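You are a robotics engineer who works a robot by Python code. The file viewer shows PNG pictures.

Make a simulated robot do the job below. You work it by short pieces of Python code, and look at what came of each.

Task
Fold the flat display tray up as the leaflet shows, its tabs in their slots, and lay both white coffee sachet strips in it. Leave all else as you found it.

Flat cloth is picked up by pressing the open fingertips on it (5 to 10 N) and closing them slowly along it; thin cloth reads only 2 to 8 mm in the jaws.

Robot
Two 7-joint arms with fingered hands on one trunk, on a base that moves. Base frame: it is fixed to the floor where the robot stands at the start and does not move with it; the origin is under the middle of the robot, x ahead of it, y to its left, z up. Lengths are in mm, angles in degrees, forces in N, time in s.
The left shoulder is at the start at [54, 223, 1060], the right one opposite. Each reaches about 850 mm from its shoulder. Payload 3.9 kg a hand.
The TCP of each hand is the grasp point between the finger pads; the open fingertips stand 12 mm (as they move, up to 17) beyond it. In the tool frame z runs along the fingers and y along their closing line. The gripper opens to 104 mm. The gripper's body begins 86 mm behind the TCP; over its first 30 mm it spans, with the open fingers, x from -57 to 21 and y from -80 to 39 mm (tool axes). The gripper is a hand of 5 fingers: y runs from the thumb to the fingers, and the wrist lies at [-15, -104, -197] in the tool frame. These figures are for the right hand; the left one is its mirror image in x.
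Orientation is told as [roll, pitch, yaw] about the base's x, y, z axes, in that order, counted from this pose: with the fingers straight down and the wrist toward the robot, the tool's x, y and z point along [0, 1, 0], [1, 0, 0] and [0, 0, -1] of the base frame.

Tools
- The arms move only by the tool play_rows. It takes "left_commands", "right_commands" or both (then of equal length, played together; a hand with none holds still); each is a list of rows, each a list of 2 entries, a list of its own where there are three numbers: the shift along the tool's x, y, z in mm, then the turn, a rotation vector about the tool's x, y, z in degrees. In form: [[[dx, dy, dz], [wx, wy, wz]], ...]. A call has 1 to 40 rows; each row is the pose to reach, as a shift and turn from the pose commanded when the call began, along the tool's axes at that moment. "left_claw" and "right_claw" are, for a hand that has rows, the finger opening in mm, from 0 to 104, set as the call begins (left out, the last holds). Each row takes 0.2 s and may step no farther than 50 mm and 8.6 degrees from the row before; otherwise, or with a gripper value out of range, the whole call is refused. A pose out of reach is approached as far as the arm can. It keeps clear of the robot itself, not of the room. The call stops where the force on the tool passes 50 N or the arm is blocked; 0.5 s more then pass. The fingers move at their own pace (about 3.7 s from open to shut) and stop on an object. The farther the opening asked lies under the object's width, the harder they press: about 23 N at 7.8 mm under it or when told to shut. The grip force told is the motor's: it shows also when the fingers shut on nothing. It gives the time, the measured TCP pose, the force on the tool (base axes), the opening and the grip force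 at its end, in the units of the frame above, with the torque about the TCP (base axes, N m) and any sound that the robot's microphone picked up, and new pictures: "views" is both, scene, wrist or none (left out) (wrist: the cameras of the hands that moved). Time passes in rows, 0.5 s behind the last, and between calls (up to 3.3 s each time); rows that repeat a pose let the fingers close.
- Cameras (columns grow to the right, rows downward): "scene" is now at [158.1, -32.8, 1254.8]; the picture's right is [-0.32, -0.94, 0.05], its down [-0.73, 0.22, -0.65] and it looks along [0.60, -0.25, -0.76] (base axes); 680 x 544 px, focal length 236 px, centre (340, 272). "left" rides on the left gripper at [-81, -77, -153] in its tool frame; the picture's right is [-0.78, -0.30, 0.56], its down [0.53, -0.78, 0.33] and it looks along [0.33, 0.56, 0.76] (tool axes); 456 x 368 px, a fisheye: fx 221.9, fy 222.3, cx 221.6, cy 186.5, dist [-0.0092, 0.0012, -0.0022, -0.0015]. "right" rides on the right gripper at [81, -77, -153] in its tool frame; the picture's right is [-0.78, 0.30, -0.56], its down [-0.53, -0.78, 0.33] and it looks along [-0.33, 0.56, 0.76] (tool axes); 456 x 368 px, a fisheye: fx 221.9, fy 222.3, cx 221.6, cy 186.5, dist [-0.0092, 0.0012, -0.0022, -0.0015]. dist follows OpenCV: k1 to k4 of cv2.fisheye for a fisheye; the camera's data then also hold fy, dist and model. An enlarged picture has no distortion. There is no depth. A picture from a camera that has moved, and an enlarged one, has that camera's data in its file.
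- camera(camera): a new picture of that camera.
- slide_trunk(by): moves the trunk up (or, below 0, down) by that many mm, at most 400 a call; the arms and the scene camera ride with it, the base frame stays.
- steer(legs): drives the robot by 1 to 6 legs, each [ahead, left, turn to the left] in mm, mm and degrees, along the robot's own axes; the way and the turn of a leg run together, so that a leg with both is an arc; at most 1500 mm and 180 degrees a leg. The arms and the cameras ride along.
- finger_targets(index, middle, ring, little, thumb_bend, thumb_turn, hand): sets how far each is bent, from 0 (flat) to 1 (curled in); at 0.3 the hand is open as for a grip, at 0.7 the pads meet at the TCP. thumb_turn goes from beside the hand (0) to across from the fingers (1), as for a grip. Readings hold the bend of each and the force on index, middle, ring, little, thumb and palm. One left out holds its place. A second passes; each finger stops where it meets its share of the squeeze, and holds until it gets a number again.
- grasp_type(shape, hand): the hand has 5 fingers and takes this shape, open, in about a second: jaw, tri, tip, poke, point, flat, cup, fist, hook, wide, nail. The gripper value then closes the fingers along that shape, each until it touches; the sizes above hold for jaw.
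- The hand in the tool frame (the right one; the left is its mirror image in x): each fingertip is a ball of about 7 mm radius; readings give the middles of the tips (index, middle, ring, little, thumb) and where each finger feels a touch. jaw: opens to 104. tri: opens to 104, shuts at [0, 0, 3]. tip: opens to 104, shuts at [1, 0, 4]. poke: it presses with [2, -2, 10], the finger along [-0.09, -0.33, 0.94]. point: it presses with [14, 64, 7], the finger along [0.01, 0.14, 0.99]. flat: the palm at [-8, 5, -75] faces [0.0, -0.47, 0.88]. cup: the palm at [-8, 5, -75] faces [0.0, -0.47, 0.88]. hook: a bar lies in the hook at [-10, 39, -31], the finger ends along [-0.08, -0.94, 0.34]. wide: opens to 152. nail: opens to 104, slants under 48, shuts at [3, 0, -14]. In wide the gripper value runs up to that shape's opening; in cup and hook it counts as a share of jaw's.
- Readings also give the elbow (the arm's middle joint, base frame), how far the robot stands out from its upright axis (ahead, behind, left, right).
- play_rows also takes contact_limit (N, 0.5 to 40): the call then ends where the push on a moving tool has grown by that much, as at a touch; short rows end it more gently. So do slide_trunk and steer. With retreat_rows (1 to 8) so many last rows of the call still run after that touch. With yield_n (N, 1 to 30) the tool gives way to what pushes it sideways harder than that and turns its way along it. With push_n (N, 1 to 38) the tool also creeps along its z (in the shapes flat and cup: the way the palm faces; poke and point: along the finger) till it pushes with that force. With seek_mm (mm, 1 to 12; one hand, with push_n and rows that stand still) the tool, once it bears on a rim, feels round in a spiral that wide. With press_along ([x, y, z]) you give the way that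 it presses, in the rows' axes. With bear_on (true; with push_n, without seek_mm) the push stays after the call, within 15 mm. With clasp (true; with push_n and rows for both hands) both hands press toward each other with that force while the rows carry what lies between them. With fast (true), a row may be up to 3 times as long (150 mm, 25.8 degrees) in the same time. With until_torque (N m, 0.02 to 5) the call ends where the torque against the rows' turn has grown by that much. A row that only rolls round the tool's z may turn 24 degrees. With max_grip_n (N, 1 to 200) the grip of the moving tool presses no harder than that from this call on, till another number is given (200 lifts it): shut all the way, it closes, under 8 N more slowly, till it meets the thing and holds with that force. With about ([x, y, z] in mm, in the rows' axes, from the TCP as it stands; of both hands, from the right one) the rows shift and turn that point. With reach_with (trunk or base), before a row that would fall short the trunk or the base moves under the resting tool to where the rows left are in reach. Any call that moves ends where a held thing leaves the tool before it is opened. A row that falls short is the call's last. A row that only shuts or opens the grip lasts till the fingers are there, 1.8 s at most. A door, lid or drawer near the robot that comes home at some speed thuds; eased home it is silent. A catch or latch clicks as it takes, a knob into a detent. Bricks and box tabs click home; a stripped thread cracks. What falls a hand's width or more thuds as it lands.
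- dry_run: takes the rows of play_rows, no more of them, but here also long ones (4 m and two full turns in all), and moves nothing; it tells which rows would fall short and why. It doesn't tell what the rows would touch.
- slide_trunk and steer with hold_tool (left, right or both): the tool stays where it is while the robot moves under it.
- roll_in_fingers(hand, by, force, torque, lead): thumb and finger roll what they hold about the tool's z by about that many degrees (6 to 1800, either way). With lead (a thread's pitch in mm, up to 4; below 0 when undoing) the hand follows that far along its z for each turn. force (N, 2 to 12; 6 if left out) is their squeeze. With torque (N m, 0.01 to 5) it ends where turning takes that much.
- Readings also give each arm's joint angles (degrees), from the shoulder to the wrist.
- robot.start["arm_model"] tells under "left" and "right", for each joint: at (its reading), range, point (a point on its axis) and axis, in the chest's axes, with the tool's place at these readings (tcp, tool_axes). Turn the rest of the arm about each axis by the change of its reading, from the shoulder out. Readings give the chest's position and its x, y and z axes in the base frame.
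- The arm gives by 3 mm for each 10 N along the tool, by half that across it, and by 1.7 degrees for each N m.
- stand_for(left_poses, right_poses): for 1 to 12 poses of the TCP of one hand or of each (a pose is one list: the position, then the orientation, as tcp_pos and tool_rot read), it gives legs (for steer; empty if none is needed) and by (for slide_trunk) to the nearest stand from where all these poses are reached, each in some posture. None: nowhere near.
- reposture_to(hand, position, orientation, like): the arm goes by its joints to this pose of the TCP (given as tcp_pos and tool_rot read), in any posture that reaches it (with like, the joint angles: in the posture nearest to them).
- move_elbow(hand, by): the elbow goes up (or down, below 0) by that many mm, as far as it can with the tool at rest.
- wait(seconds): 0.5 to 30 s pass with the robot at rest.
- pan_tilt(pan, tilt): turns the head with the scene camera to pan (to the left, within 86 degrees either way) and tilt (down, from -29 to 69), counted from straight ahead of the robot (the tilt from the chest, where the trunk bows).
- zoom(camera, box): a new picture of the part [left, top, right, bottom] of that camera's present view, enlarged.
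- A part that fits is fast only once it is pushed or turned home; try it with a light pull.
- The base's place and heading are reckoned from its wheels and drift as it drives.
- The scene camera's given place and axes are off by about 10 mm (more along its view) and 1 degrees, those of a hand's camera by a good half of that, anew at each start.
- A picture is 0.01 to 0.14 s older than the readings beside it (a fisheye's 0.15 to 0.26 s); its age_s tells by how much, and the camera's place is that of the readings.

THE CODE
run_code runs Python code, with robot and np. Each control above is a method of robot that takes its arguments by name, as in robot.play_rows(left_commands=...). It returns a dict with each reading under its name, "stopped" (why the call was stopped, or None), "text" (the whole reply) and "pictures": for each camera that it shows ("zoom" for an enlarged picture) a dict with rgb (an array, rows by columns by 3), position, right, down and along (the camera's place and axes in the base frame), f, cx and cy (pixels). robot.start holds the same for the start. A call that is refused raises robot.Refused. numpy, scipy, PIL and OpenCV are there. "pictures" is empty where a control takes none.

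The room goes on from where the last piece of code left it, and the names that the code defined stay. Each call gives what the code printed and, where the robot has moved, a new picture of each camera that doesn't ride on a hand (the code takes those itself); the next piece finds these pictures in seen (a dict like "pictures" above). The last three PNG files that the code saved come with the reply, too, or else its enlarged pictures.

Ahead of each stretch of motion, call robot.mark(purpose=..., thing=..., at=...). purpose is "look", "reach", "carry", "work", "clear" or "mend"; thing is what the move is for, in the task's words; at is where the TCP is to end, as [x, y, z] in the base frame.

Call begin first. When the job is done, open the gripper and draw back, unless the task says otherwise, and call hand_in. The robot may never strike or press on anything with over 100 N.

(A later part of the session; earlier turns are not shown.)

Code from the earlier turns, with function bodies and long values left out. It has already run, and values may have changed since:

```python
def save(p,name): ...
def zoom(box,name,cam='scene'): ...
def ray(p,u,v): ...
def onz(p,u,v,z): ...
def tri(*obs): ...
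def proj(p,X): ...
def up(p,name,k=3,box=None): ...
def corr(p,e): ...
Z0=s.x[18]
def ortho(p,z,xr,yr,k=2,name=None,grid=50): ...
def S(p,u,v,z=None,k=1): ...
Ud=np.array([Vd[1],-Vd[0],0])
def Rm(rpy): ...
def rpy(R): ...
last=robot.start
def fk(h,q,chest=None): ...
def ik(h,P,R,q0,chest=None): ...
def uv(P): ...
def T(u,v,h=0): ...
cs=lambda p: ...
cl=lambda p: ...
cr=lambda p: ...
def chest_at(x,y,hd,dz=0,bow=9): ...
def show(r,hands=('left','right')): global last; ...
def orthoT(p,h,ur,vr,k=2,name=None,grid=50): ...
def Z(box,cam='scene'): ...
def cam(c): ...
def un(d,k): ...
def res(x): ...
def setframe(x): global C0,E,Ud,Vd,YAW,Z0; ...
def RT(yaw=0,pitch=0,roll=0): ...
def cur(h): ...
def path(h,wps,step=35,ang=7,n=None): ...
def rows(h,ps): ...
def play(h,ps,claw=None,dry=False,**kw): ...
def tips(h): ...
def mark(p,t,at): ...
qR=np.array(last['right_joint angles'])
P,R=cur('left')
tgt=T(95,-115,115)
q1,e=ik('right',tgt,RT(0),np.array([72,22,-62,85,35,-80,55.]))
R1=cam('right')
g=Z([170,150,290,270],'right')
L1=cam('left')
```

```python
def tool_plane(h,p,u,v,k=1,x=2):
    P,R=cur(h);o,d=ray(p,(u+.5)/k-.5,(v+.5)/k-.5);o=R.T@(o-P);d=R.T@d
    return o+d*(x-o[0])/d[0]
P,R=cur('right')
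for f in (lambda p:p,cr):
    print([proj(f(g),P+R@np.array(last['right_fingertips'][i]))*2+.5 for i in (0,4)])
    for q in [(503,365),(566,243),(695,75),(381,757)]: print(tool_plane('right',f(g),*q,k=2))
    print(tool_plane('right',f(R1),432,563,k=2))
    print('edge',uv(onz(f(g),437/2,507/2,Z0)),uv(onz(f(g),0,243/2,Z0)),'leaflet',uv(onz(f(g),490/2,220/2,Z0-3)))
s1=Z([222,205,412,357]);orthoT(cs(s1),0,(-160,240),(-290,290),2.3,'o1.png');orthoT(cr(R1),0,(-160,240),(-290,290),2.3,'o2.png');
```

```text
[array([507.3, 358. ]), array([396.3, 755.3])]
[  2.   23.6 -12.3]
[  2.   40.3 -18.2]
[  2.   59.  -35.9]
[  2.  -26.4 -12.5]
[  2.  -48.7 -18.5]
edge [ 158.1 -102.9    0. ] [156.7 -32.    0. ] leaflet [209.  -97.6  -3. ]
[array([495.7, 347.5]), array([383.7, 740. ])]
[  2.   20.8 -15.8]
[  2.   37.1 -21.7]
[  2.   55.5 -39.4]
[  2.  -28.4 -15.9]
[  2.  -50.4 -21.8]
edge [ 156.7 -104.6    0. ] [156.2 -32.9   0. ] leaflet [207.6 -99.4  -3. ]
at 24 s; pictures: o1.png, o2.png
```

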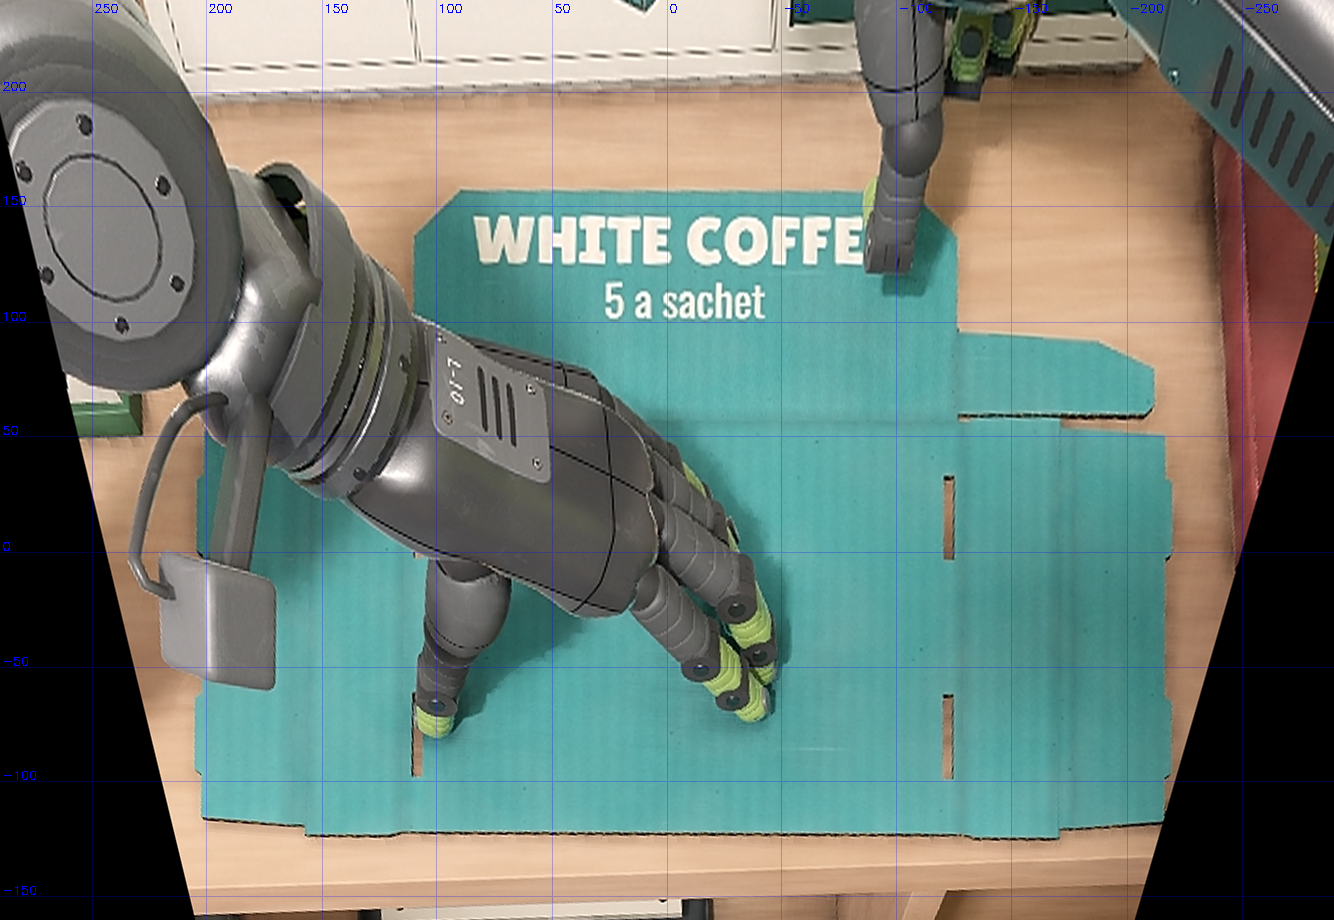

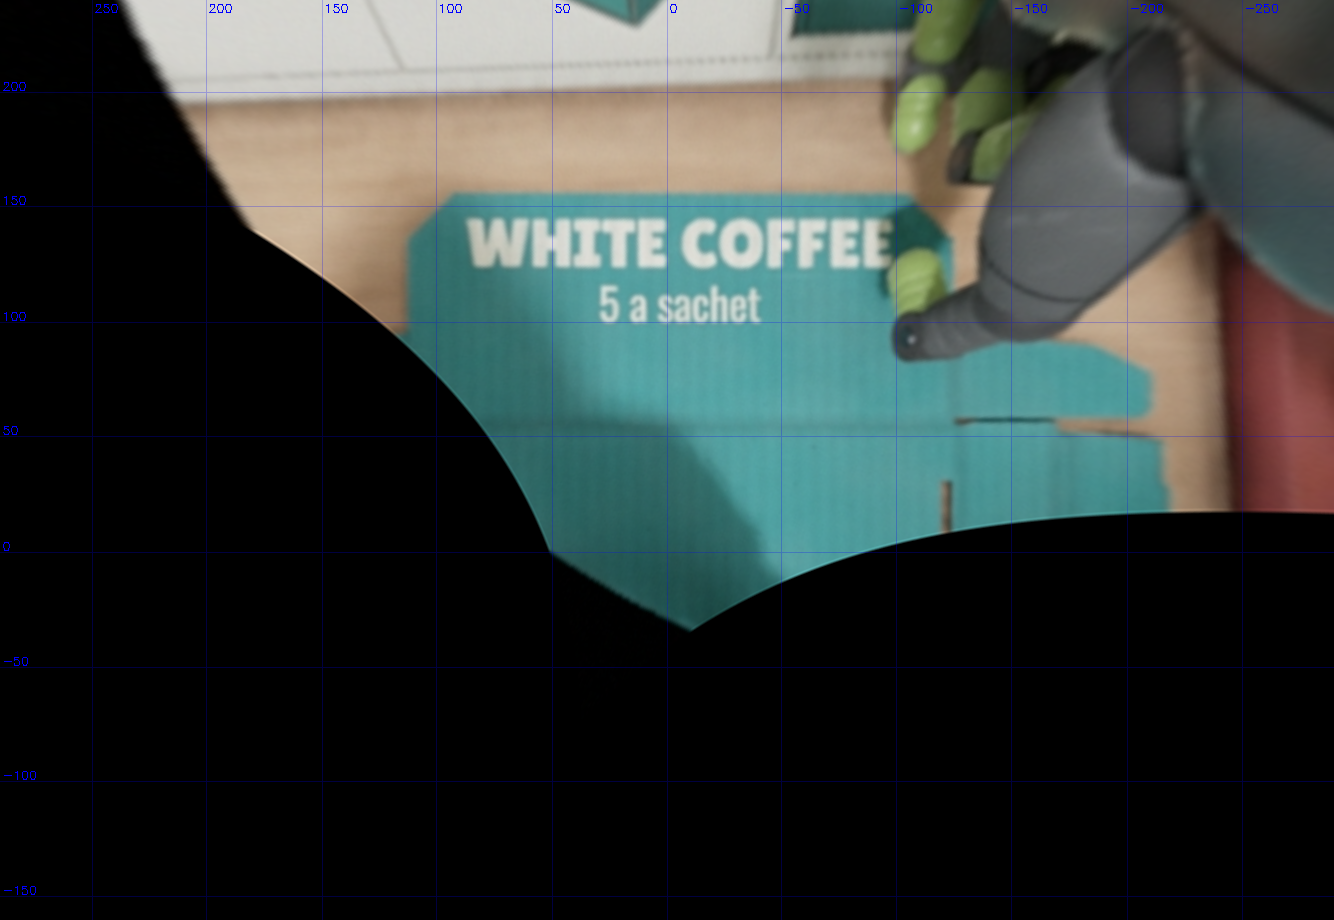

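```python
def at_tip(h,i,X,R): return (np.array(X)-R@np.array(last[h+'_fingertips'][i]),R)
Rb=RT(0,6)
w=at_tip('right',0,T(167.5,-86,12),Rb)
mark('reach','back wall of the display tray',w[0]-[0,0,7])
play('right',path('right',[at_tip('right',0,T(167.5,-86,20),Rb),w],n=3))
play('right',path('right',[at_tip('right',0,T(167.5,-86,0),Rb)],step=1.2),contact_limit=2.5)
print(tips('right')[[0,4]],last['right_fingertips'])
g=Z([200,160,280,240],'right');up(g,'g.png',2)
```

```text
t 25.5 stopped None
left uvh [-71.9  36.8   7.3] rot [0.3, 0.2, -78.9] F [1.5, 0.9, 12.4] gap 120.0 ff [0.0, 7.3, 0.1, 0.1, 4.7, 0.0]
right uvh [143.  -87.1   2.3] rot [-0.1, 5.8, 5.7] F [-0.1, 0.3, -0.1] gap 35.6 ff [0.0, 0.0, 0.0, 0.0, 0.0, 0.0]
  > left_still pressing with: 13
  > left_touch: [-, [8.9, 82.2, 6.6], -, -, [1.9, -62.4, 6.1]]
  > right joints allow a turn about the tool's z of: [70.0, -70.0]
t 27.9 stopped stopped in row 10 (right hand): the force on the tool changed by as much as was asked; the commanded pose now lies on the row's line, as far along as the tool got
left uvh [-71.9  36.8   7.3] rot [0.3, 0.1, -78.9] F [1.3, 1.6, 13.0] gap 120.0 ff [0.0, 7.5, 0.1, 0.1, 4.8, 0.0]
right uvh [141.9 -89.3  -6.2] rot [-0.1, 5.7, 5.7] F [0.6, -0.1, 1.2] gap 36.7 ff [1.4, 0.1, 0.0, 0.0, 0.0, 0.1]
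  > left_still pressing with: 13
  > left_touch: [-, [9.6, 81.8, 6.1], -, -, [1.2, -61.5, 5.7]]
  > right_touch: [[4.6, 23.9, -6.9], -, -, -, -]
  > right joints allow a turn about the tool's z of: [60.0, -70.0]
  > stopped in row 10 (right hand): the force on the tool changed by as much as was asked; the commanded pose now lies on the row's line, as far along as the tool got
[[167.5 -87.3   4.1]
 [117.1 -87.5  11.4]] [[2.0, 24.5, -12.8], [-8.7, -3.3, -46.8], [-25.0, -7.0, -54.3], [-37.1, -8.1, -62.2], [1.8, -26.4, -15.0]]
at 28 s; pictures: scene, g.png
```

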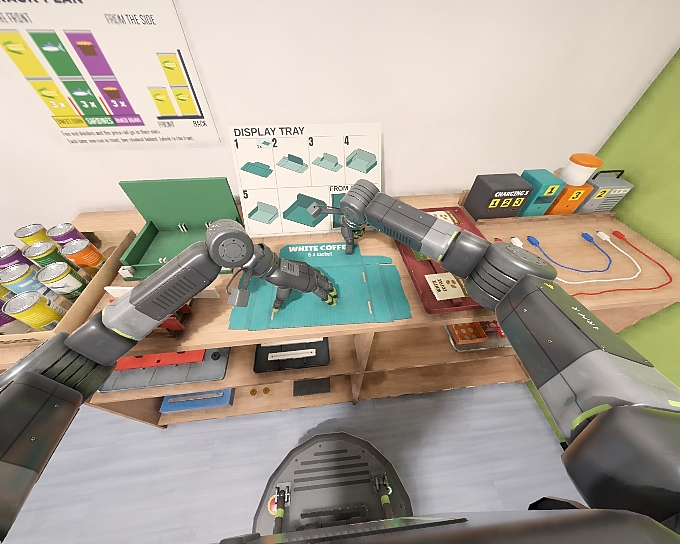

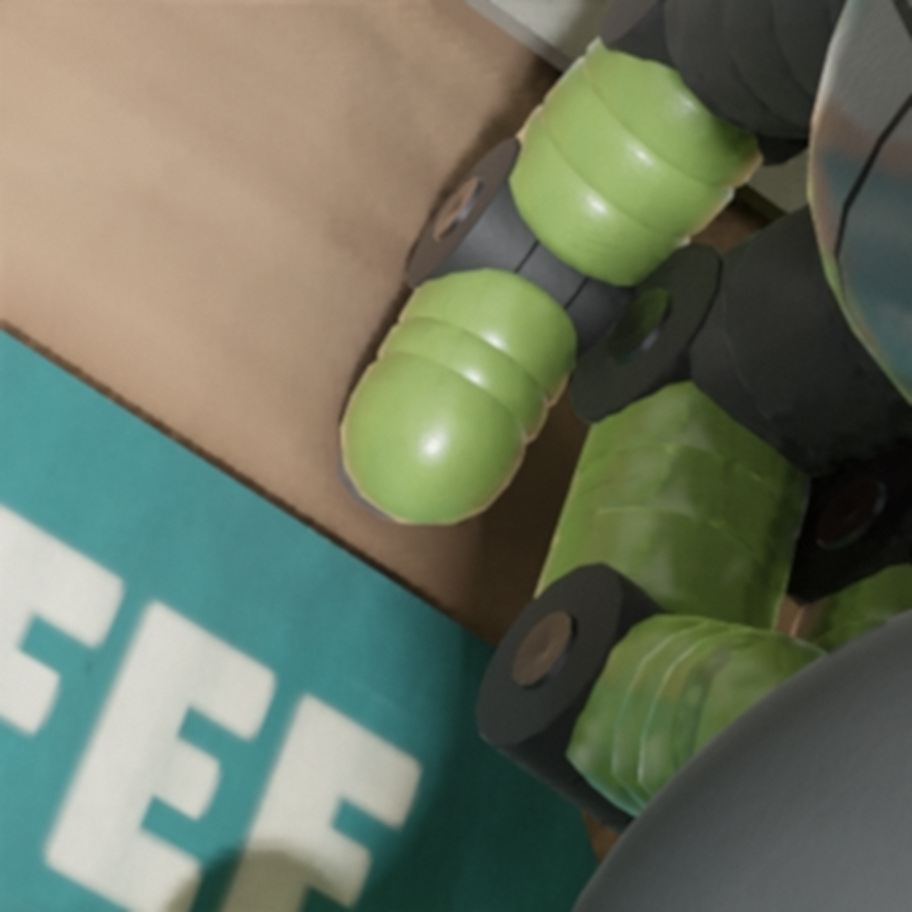

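```python
P,R=cur('right')
mark('work','back wall of the display tray',P-9*Ud)
play('right',[(P-Ud*d,None) for d in [1.5,3,4.5,6,7.5,9]],push_n=2,press_along=(R.T@[0,0,-1]).tolist())
print(tips('right')[[0,4]],last['right_fingertips'])
g=Z([200,160,280,240],'right');up(g,'g.png',2)
s1=Z([280,215,400,311]);up(s1,'s1.png',2)
```

```text
t 29.7 stopped None
left uvh [-72.1  36.8   7.3] rot [0.3, 0.2, -79.0] F [1.3, 1.0, 12.8] gap 120.0 ff [0.0, 7.6, 0.0, 0.0, 4.6, 0.1]
right uvh [134.3 -89.5  -5.5] rot [-0.1, 5.9, 5.7] F [3.6, -0.9, 4.1] gap 37.5 ff [4.9, 0.0, 0.0, 0.0, 0.1, 0.0]
  > left_still pressing with: 13
  > left_touch: [-, [9.0, 82.1, 5.8], -, -, [1.0, -62.3, 6.0]]
  > right_touch: [[1.2, 22.9, -6.9], -, -, -, -]
  > right joints allow a turn about the tool's z of: [70.0, -80.0]
[[163.4 -88.6   5.3]
 [109.6 -87.6  12.2]] [[0.8, 27.8, -13.7], [-8.7, -3.3, -46.8], [-25.0, -7.0, -54.3], [-37.1, -8.1, -62.2], [1.8, -26.4, -15.0]]
at 30 s; pictures: scene, g.png, s1.png
```

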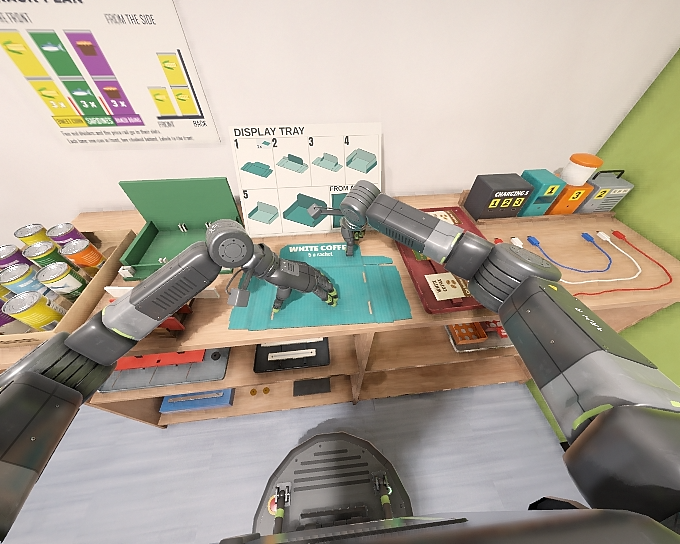

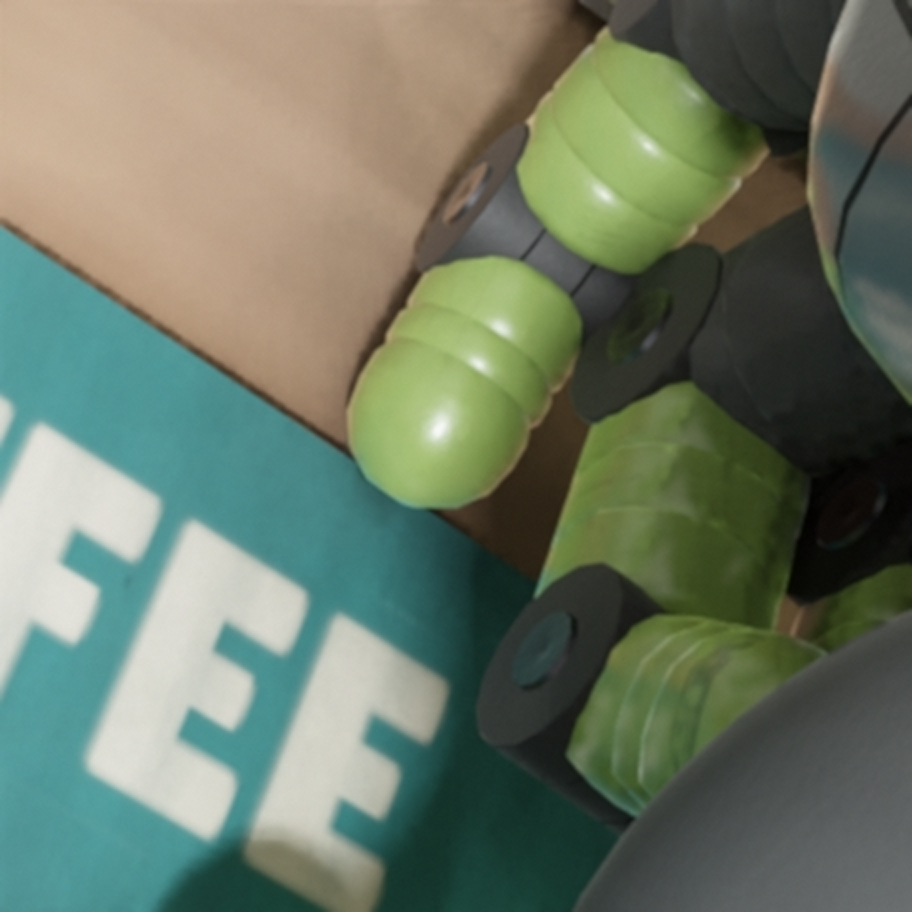

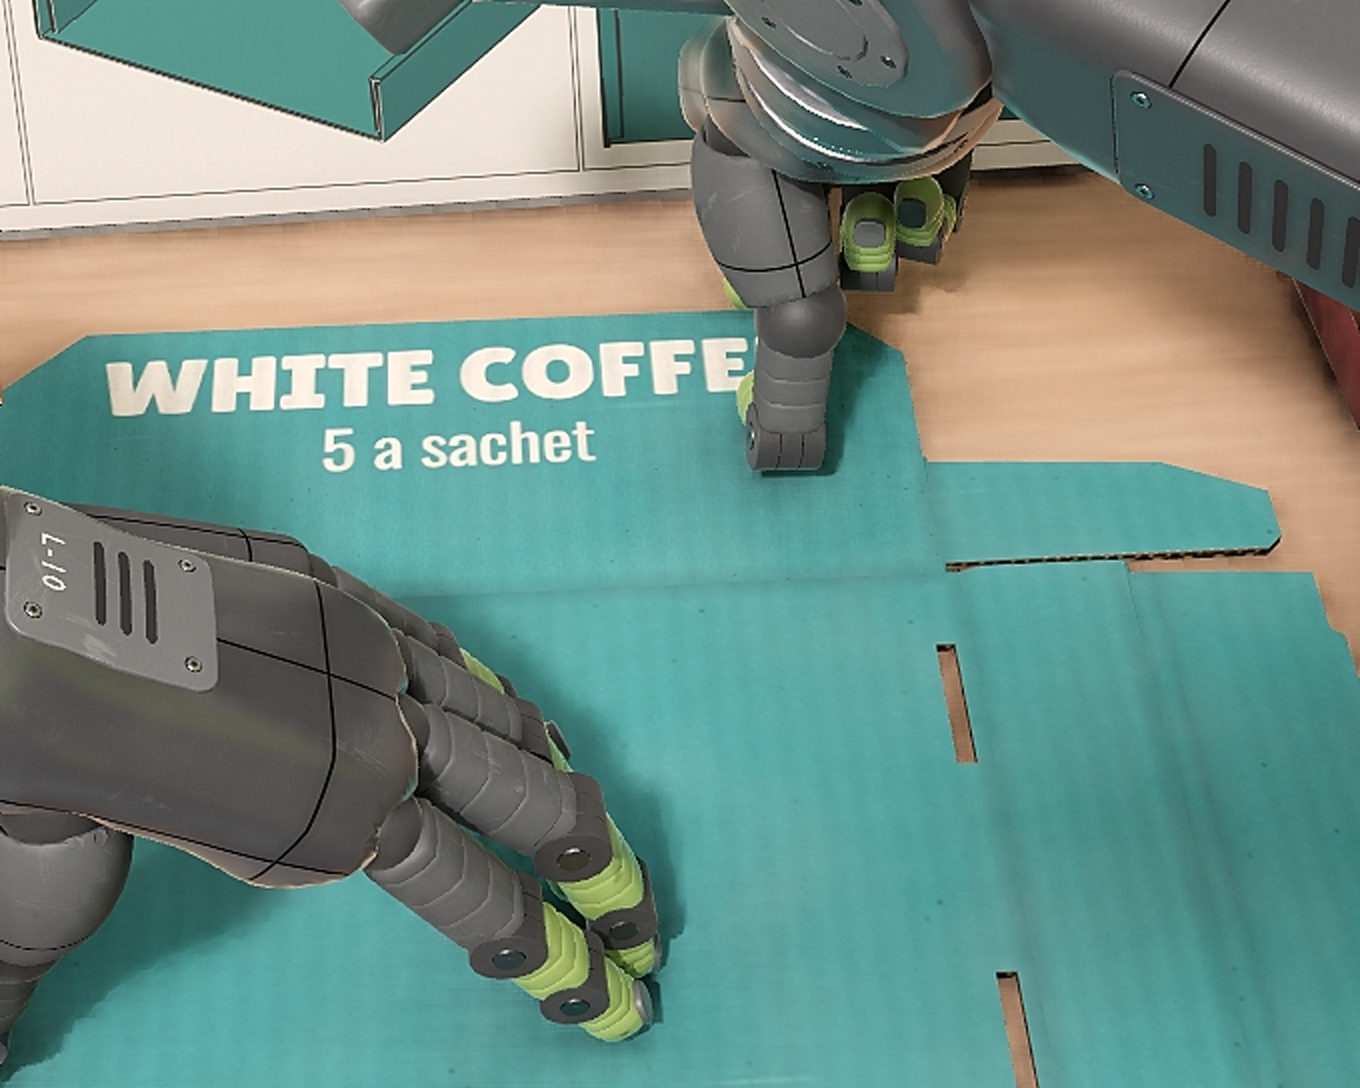

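```python
P,R=cur('right');Pb=P.copy()
def arcb(th,r): th=np.radians(th);return Pb+Ud*(r*np.cos(th)-99.5)+np.array([0,0,r*np.sin(th)])
mark('work','back wall of the display tray',arcb(18,96))
play('right',[(arcb(t,r),None) for t,r in [(0,97.5),(1,97),(2.5,96.8),(5,96.6),(9,96.4),(13.5,96.2),(18,96)]])
print(tips('right')[[0,4]],last['right_fingertips'])
g=Z([160,130,320,290],'right');up(g,'g.png',2)
s1=Z([280,205,410,309]);up(s1,'s1.png',2)
```

```text
t 31.6 stopped None
left uvh [-72.6  34.9   6.8] rot [0.3, 0.3, -79.1] F [-0.1, 0.7, 12.2] gap 120.1 ff [0.2, 7.6, 0.1, 0.1, 4.7, 0.0]
right uvh [124.5 -88.3  23. ] rot [-0.1, 6.1, 5.7] F [0.2, -0.7, 0.0] gap 35.8 ff [0.0, 0.0, 0.1, 0.1, 0.0, 0.0]
  > left_still pressing with: 13
  > left_touch: [-, [9.1, 81.9, 6.3], -, -, [1.4, -61.5, 6.0]]
  > right joints allow a turn about the tool's z of: [70.0, -90.0]
[[151.6 -86.6  34.7]
 [ 99.9 -86.5  40.7]] [[1.6, 25.7, -14.5], [-8.7, -3.3, -46.8], [-25.0, -7.0, -54.3], [-37.1, -8.1, -62.2], [1.8, -26.4, -15.0]]
at 32 s; pictures: scene, g.png, s1.png
```

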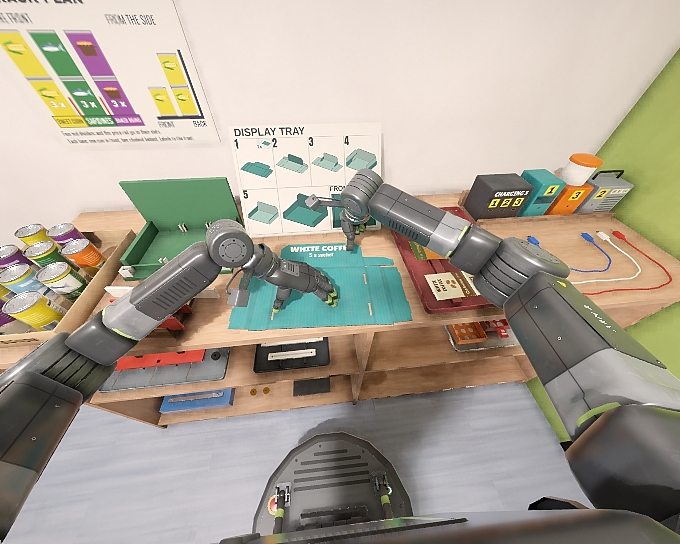

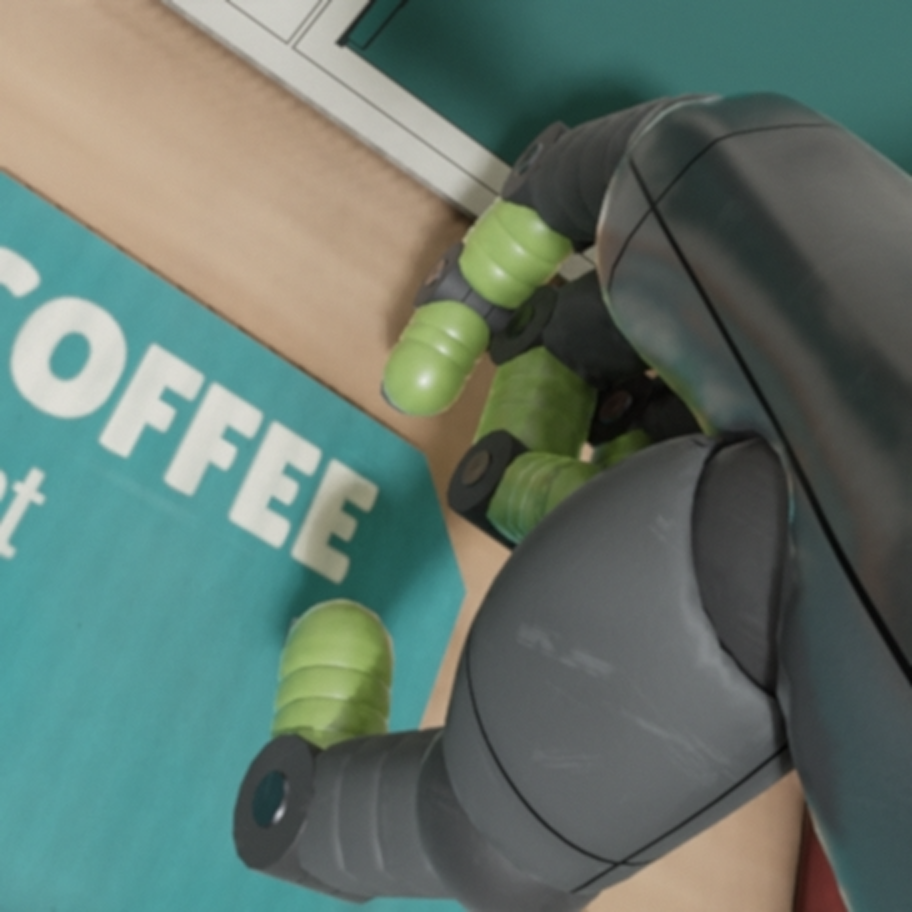

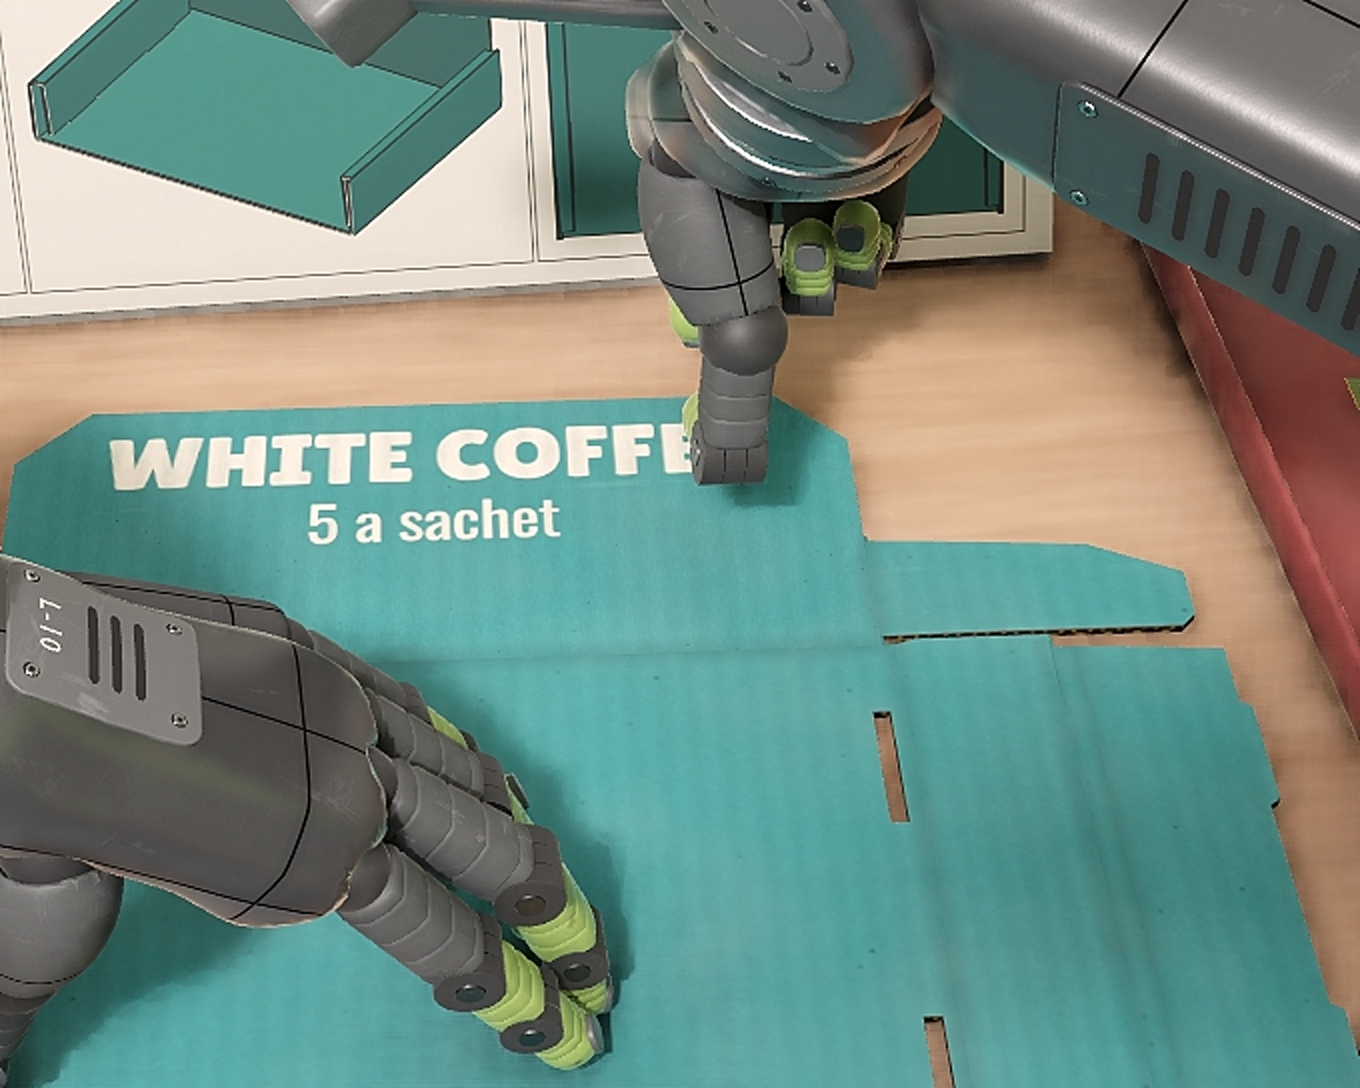

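```python
s1=Z([222,205,412,357]);orthoT(cs(s1),0,(-160,240),(-290,290),2.3,'o1.png');R1=cam('right');orthoT(cr(R1),0,(0,240),(-290,290),2.3,'o2.png');
p=Z([325,222,365,254]);up(p,'a.png',2)
```

```text
at 32 s; pictures: o1.png, o2.png, a.png
```

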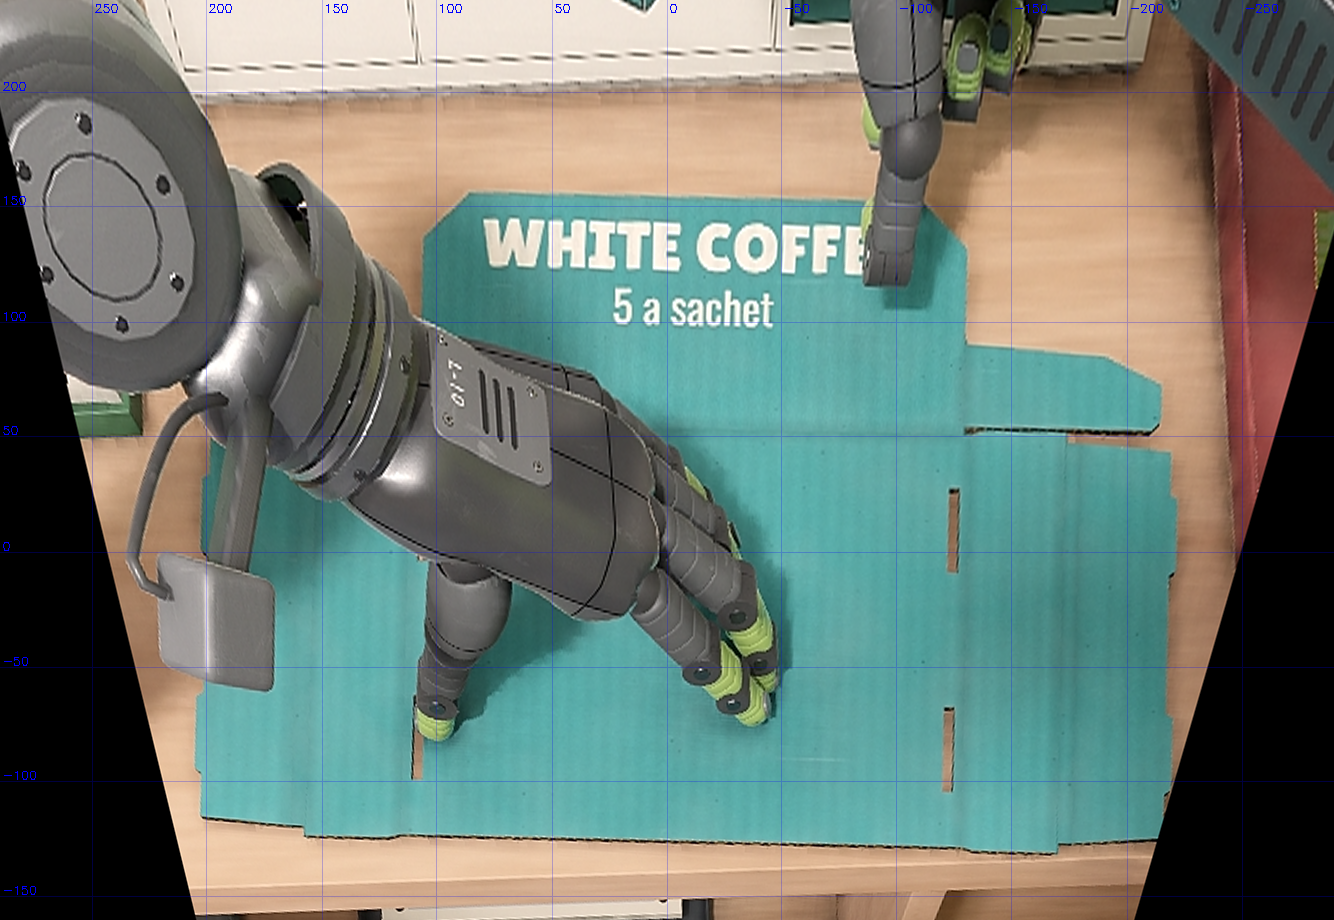

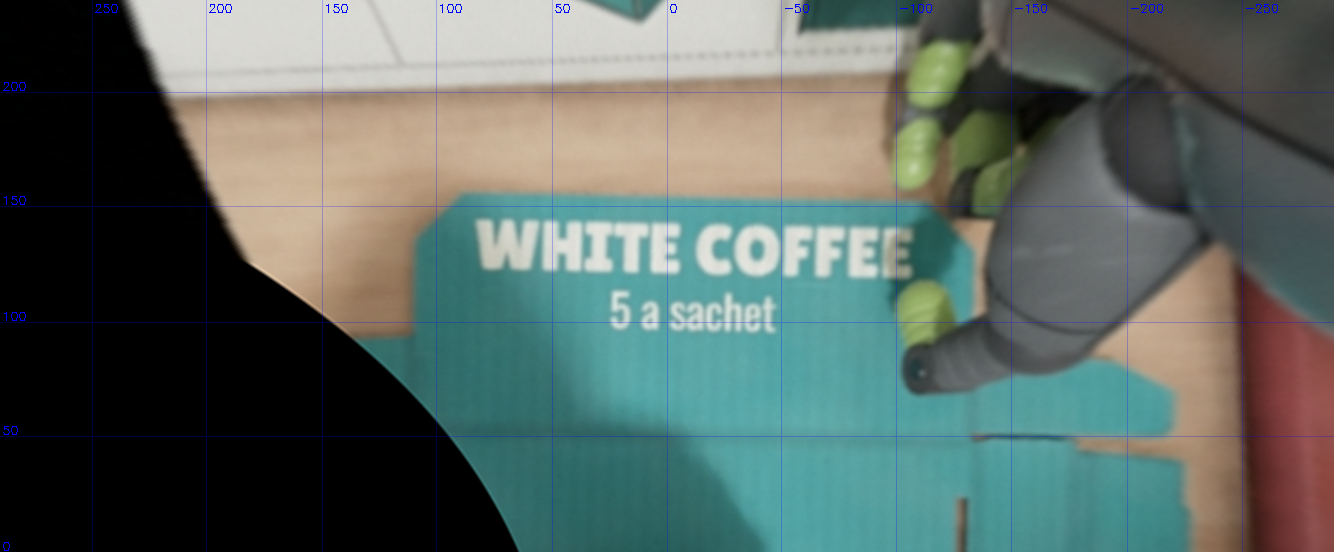

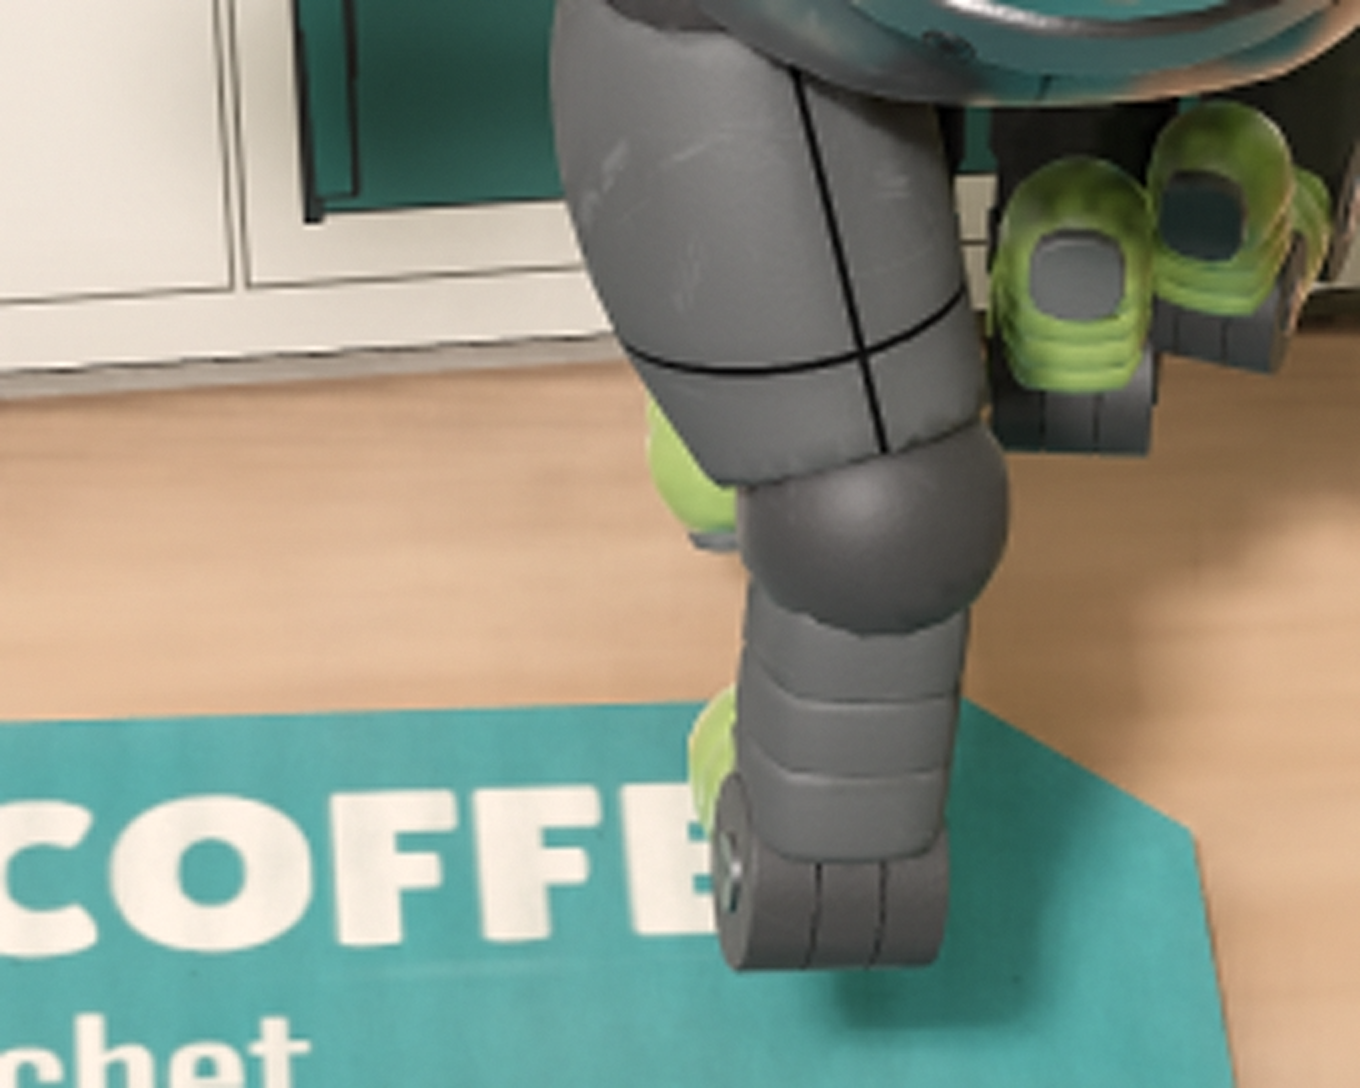

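```python
mark('mend','back wall of the display tray',T(137,-84,-9))
P,R=cur('left')
play('left',[(P,None)]*4,push_n=25,bear_on=True);print(last['left_fingertips'])
show(robot.finger_targets(hand='right',thumb_turn=.6),['right'])
print(tips('right')[[0,4]],last['right_fingertips'],last['right_bend'])
R1=cam('right');up(R1,'R.png',2)
```

```text
t 32.7 stopped None
left uvh [-75.4  33.4   7.1] rot [0.5, -0.1, -80.1] F [-6.7, 0.3, 24.8] gap 122.1 ff [0.0, 14.0, 0.0, 0.0, 9.8, 0.0]
right uvh [123.3 -88.4  23.6] rot [-0.1, 6.0, 5.7] F [-0.7, 0.9, 0.1] gap 35.9 ff [0.0, 0.0, 0.1, 0.0, 0.0, 0.0]
  > left_mean force: [-2.72, 0.51, 20.9]
  > left_still pressing with: 25
  > left_touch: [-, [8.7, 81.8, 4.9], -, -, [2.3, -63.5, 5.4]]
  > right_mean force: [0.02, -0.19, -0.03]
  > left joints allow a turn about the tool's z of: [160.0, -100.0]
[[-8.2, 73.4, -3.7], [12.4, 76.9, -1.3], [27.5, 69.8, -4.5], [45.7, 63.7, -24.9], [2.1, -64.0, -0.6]]
t 34.7 stopped None
right uvh [124.3 -87.2  23.8] rot [-0.2, 6.0, 5.7] F [0.4, -0.1, -0.2] gap 54.5 ff [0.0, 0.0, 0.1, 0.0, 0.0, 0.0]
  > left_mean force: [-5.25, 0.55, 23.99]
  > left_still pressing with: 25
  > left_touch: [-, [10.1, 81.5, 5.9], -, -, [3.0, -64.0, 5.3]]
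  > right_mean force: [-0.08, 0.06, 0.21]
[[151.4 -85.5  35.6]
 [102.1 -39.6  53.4]] [[1.6, 25.7, -14.5], [-8.7, -3.3, -46.8], [-25.0, -7.0, -54.3], [-37.1, -8.1, -62.2], [47.5, -25.2, -27.3]] [0.67, 0.93, 0.95, 0.96, 0.47, 0.64]
at 35 s; pictures: scene, R.png
```

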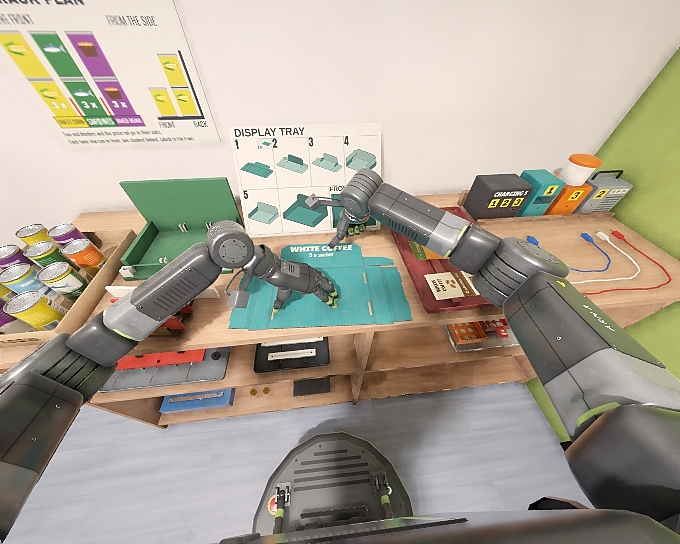

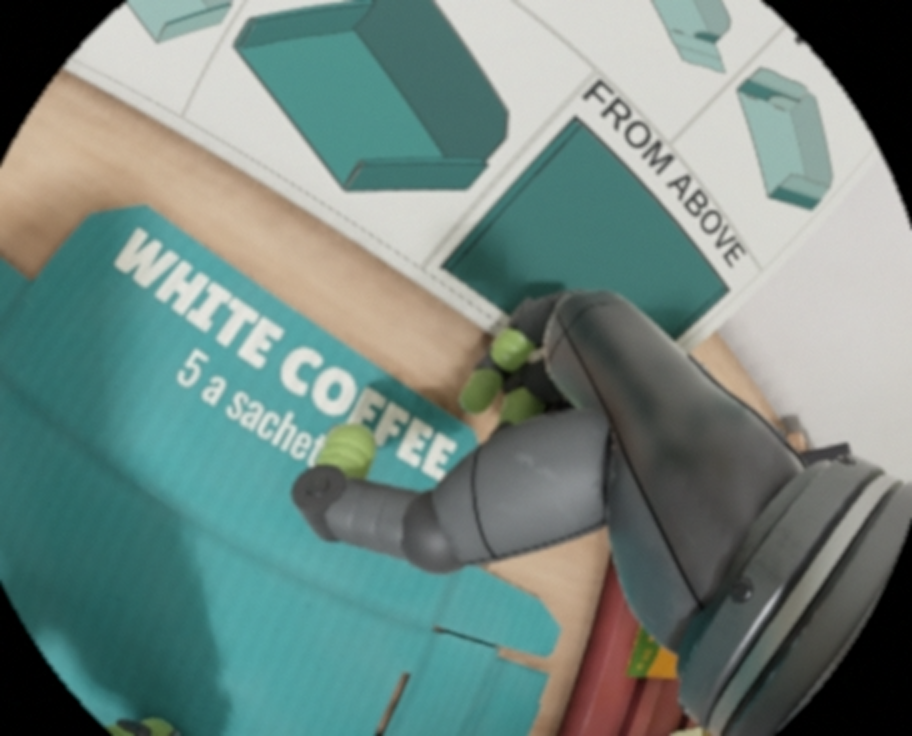

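```python
print(uv(onz(cr(R1),471/2,430/2,Z0)),uv(onz(cr(R1),146/2,205/2,Z0)))
Rb=RT(-1,-2)
play('right',path('right',[at_tip('right',0,T(161,-86,20),Rb),at_tip('right',0,T(161.5,-86,8),Rb)],n=4))
P,R=cur('right');dn=(R.T@[0,0,-1]).tolist()
play('right',[(P,None)]*5,push_n=3,press_along=dn)
print(tips('right')[[0,4]],last['right_fingertips'][0])
p=Z([325,226,365,258]);up(p,'a.png',2)
```

```text
[ 151.3 -111.     0. ] [155.8  87.6   0. ]
t 36.0 stopped None
left uvh [-75.5  33.7   7.3] rot [0.5, -0.3, -80.2] F [-4.6, 1.0, 24.4] gap 122.1 ff [0.1, 12.9, 0.1, 0.0, 11.0, 0.1]
right uvh [138.6 -86.4  -6.9] rot [0.0, -2.1, 4.9] F [0.4, 0.1, 0.3] gap 56.3 ff [0.0, 0.1, 0.0, 0.0, 0.0, 0.0]
  > left_still pressing with: 25
  > left_touch: [-, [9.6, 82.2, 6.1], -, -, [2.0, -64.7, 5.3]]
  > right joints allow a turn about the tool's z of: [80.0, -90.0]
t 37.4 stopped None
left uvh [-75.4  33.5   7.3] rot [0.6, -0.3, -80.2] F [-5.8, 0.1, 24.2] gap 122.2 ff [0.0, 13.6, 0.0, 0.1, 11.2, 0.1]
right uvh [137.1 -87.9  -9.6] rot [0.1, -2.3, 4.9] F [0.9, -1.1, 2.9] gap 56.1 ff [3.3, 0.0, 0.0, 0.1, 0.1, 0.1]
  > left_mean force: [-5.12, 0.58, 23.8]
  > left_still pressing with: 25
  > left_touch: [-, [10.6, 82.5, 5.6], -, -, [2.5, -64.2, 5.5]]
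  > right_mean force: [0.2, -0.08, 1.78]
  > right_touch: [[4.9, 20.6, -7.2], -, -, -, -]
  > right joints allow a turn about the tool's z of: [80.0, -90.0]
[[162.2 -86.7   5.9]
 [111.9 -36.4  17.4]] [1.6, 25.7, -14.5]
at 37 s; pictures: scene, a.png
```

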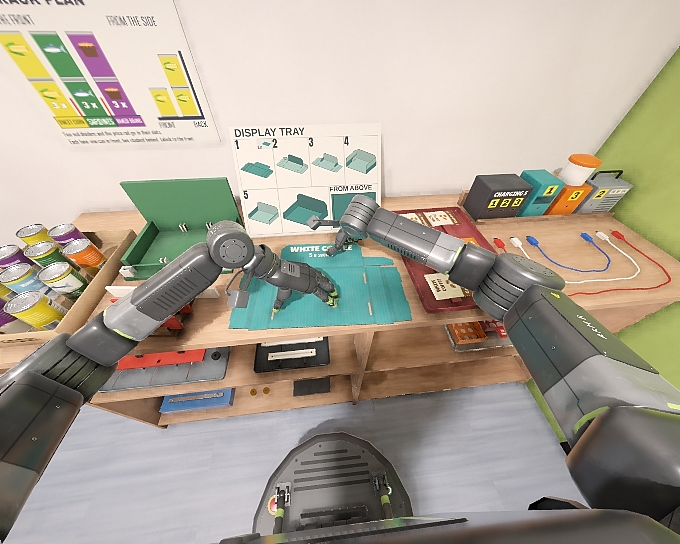

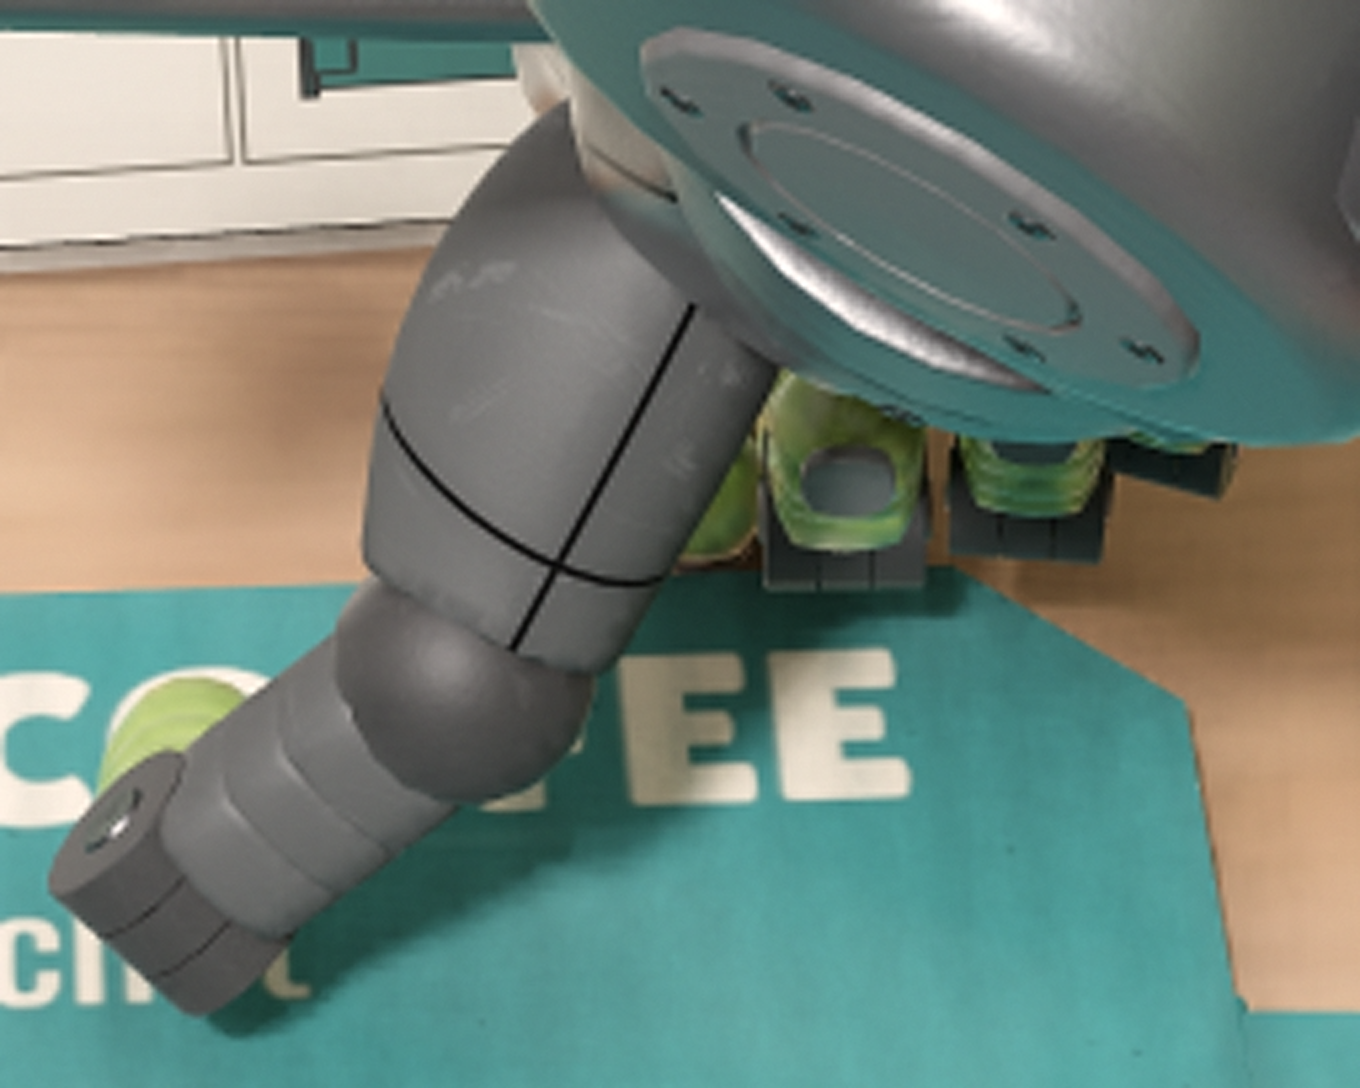

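```python
P,R=cur('right')
mark('work','back wall of the display tray',P-11*Ud)
play('right',[(P-Ud*d-[0,0,.8],None) for d in [2,4,5.5,7,8.5,10,11]],push_n=3,press_along=dn)
print(tips('right')[[0,4]],last['right_fingertips'][0])
p=Z([325,226,365,258]);up(p,'a.png',2)
g=Z([200,160,280,240],'right');up(g,'g.png',2)
```

```text
t 39.0 stopped None
left uvh [-75.1  33.4   7.2] rot [0.5, -0.3, -80.2] F [-5.1, -1.0, 25.5] gap 122.2 ff [0.1, 13.7, 0.0, 0.1, 11.8, 0.0]
right uvh [128.5 -86.3  -7.7] rot [0.1, -2.5, 4.9] F [5.9, 2.2, 3.4] gap 60.0 ff [7.3, 0.0, 0.0, 0.1, 0.0, 0.0]
  > left_still pressing with: 25
  > left_touch: [-, [9.9, 82.2, 5.4], -, -, [2.2, -64.0, 4.8]]
  > right_touch: [[1.2, 26.2, -6.5], -, -, -, -]
  > right joints allow a turn about the tool's z of: [90.0, -100.0]
[[156.6 -85.9   6.1]
 [103.2 -34.8  19.2]] [0.8, 28.6, -12.5]
at 39 s; pictures: scene, a.png, g.png
```

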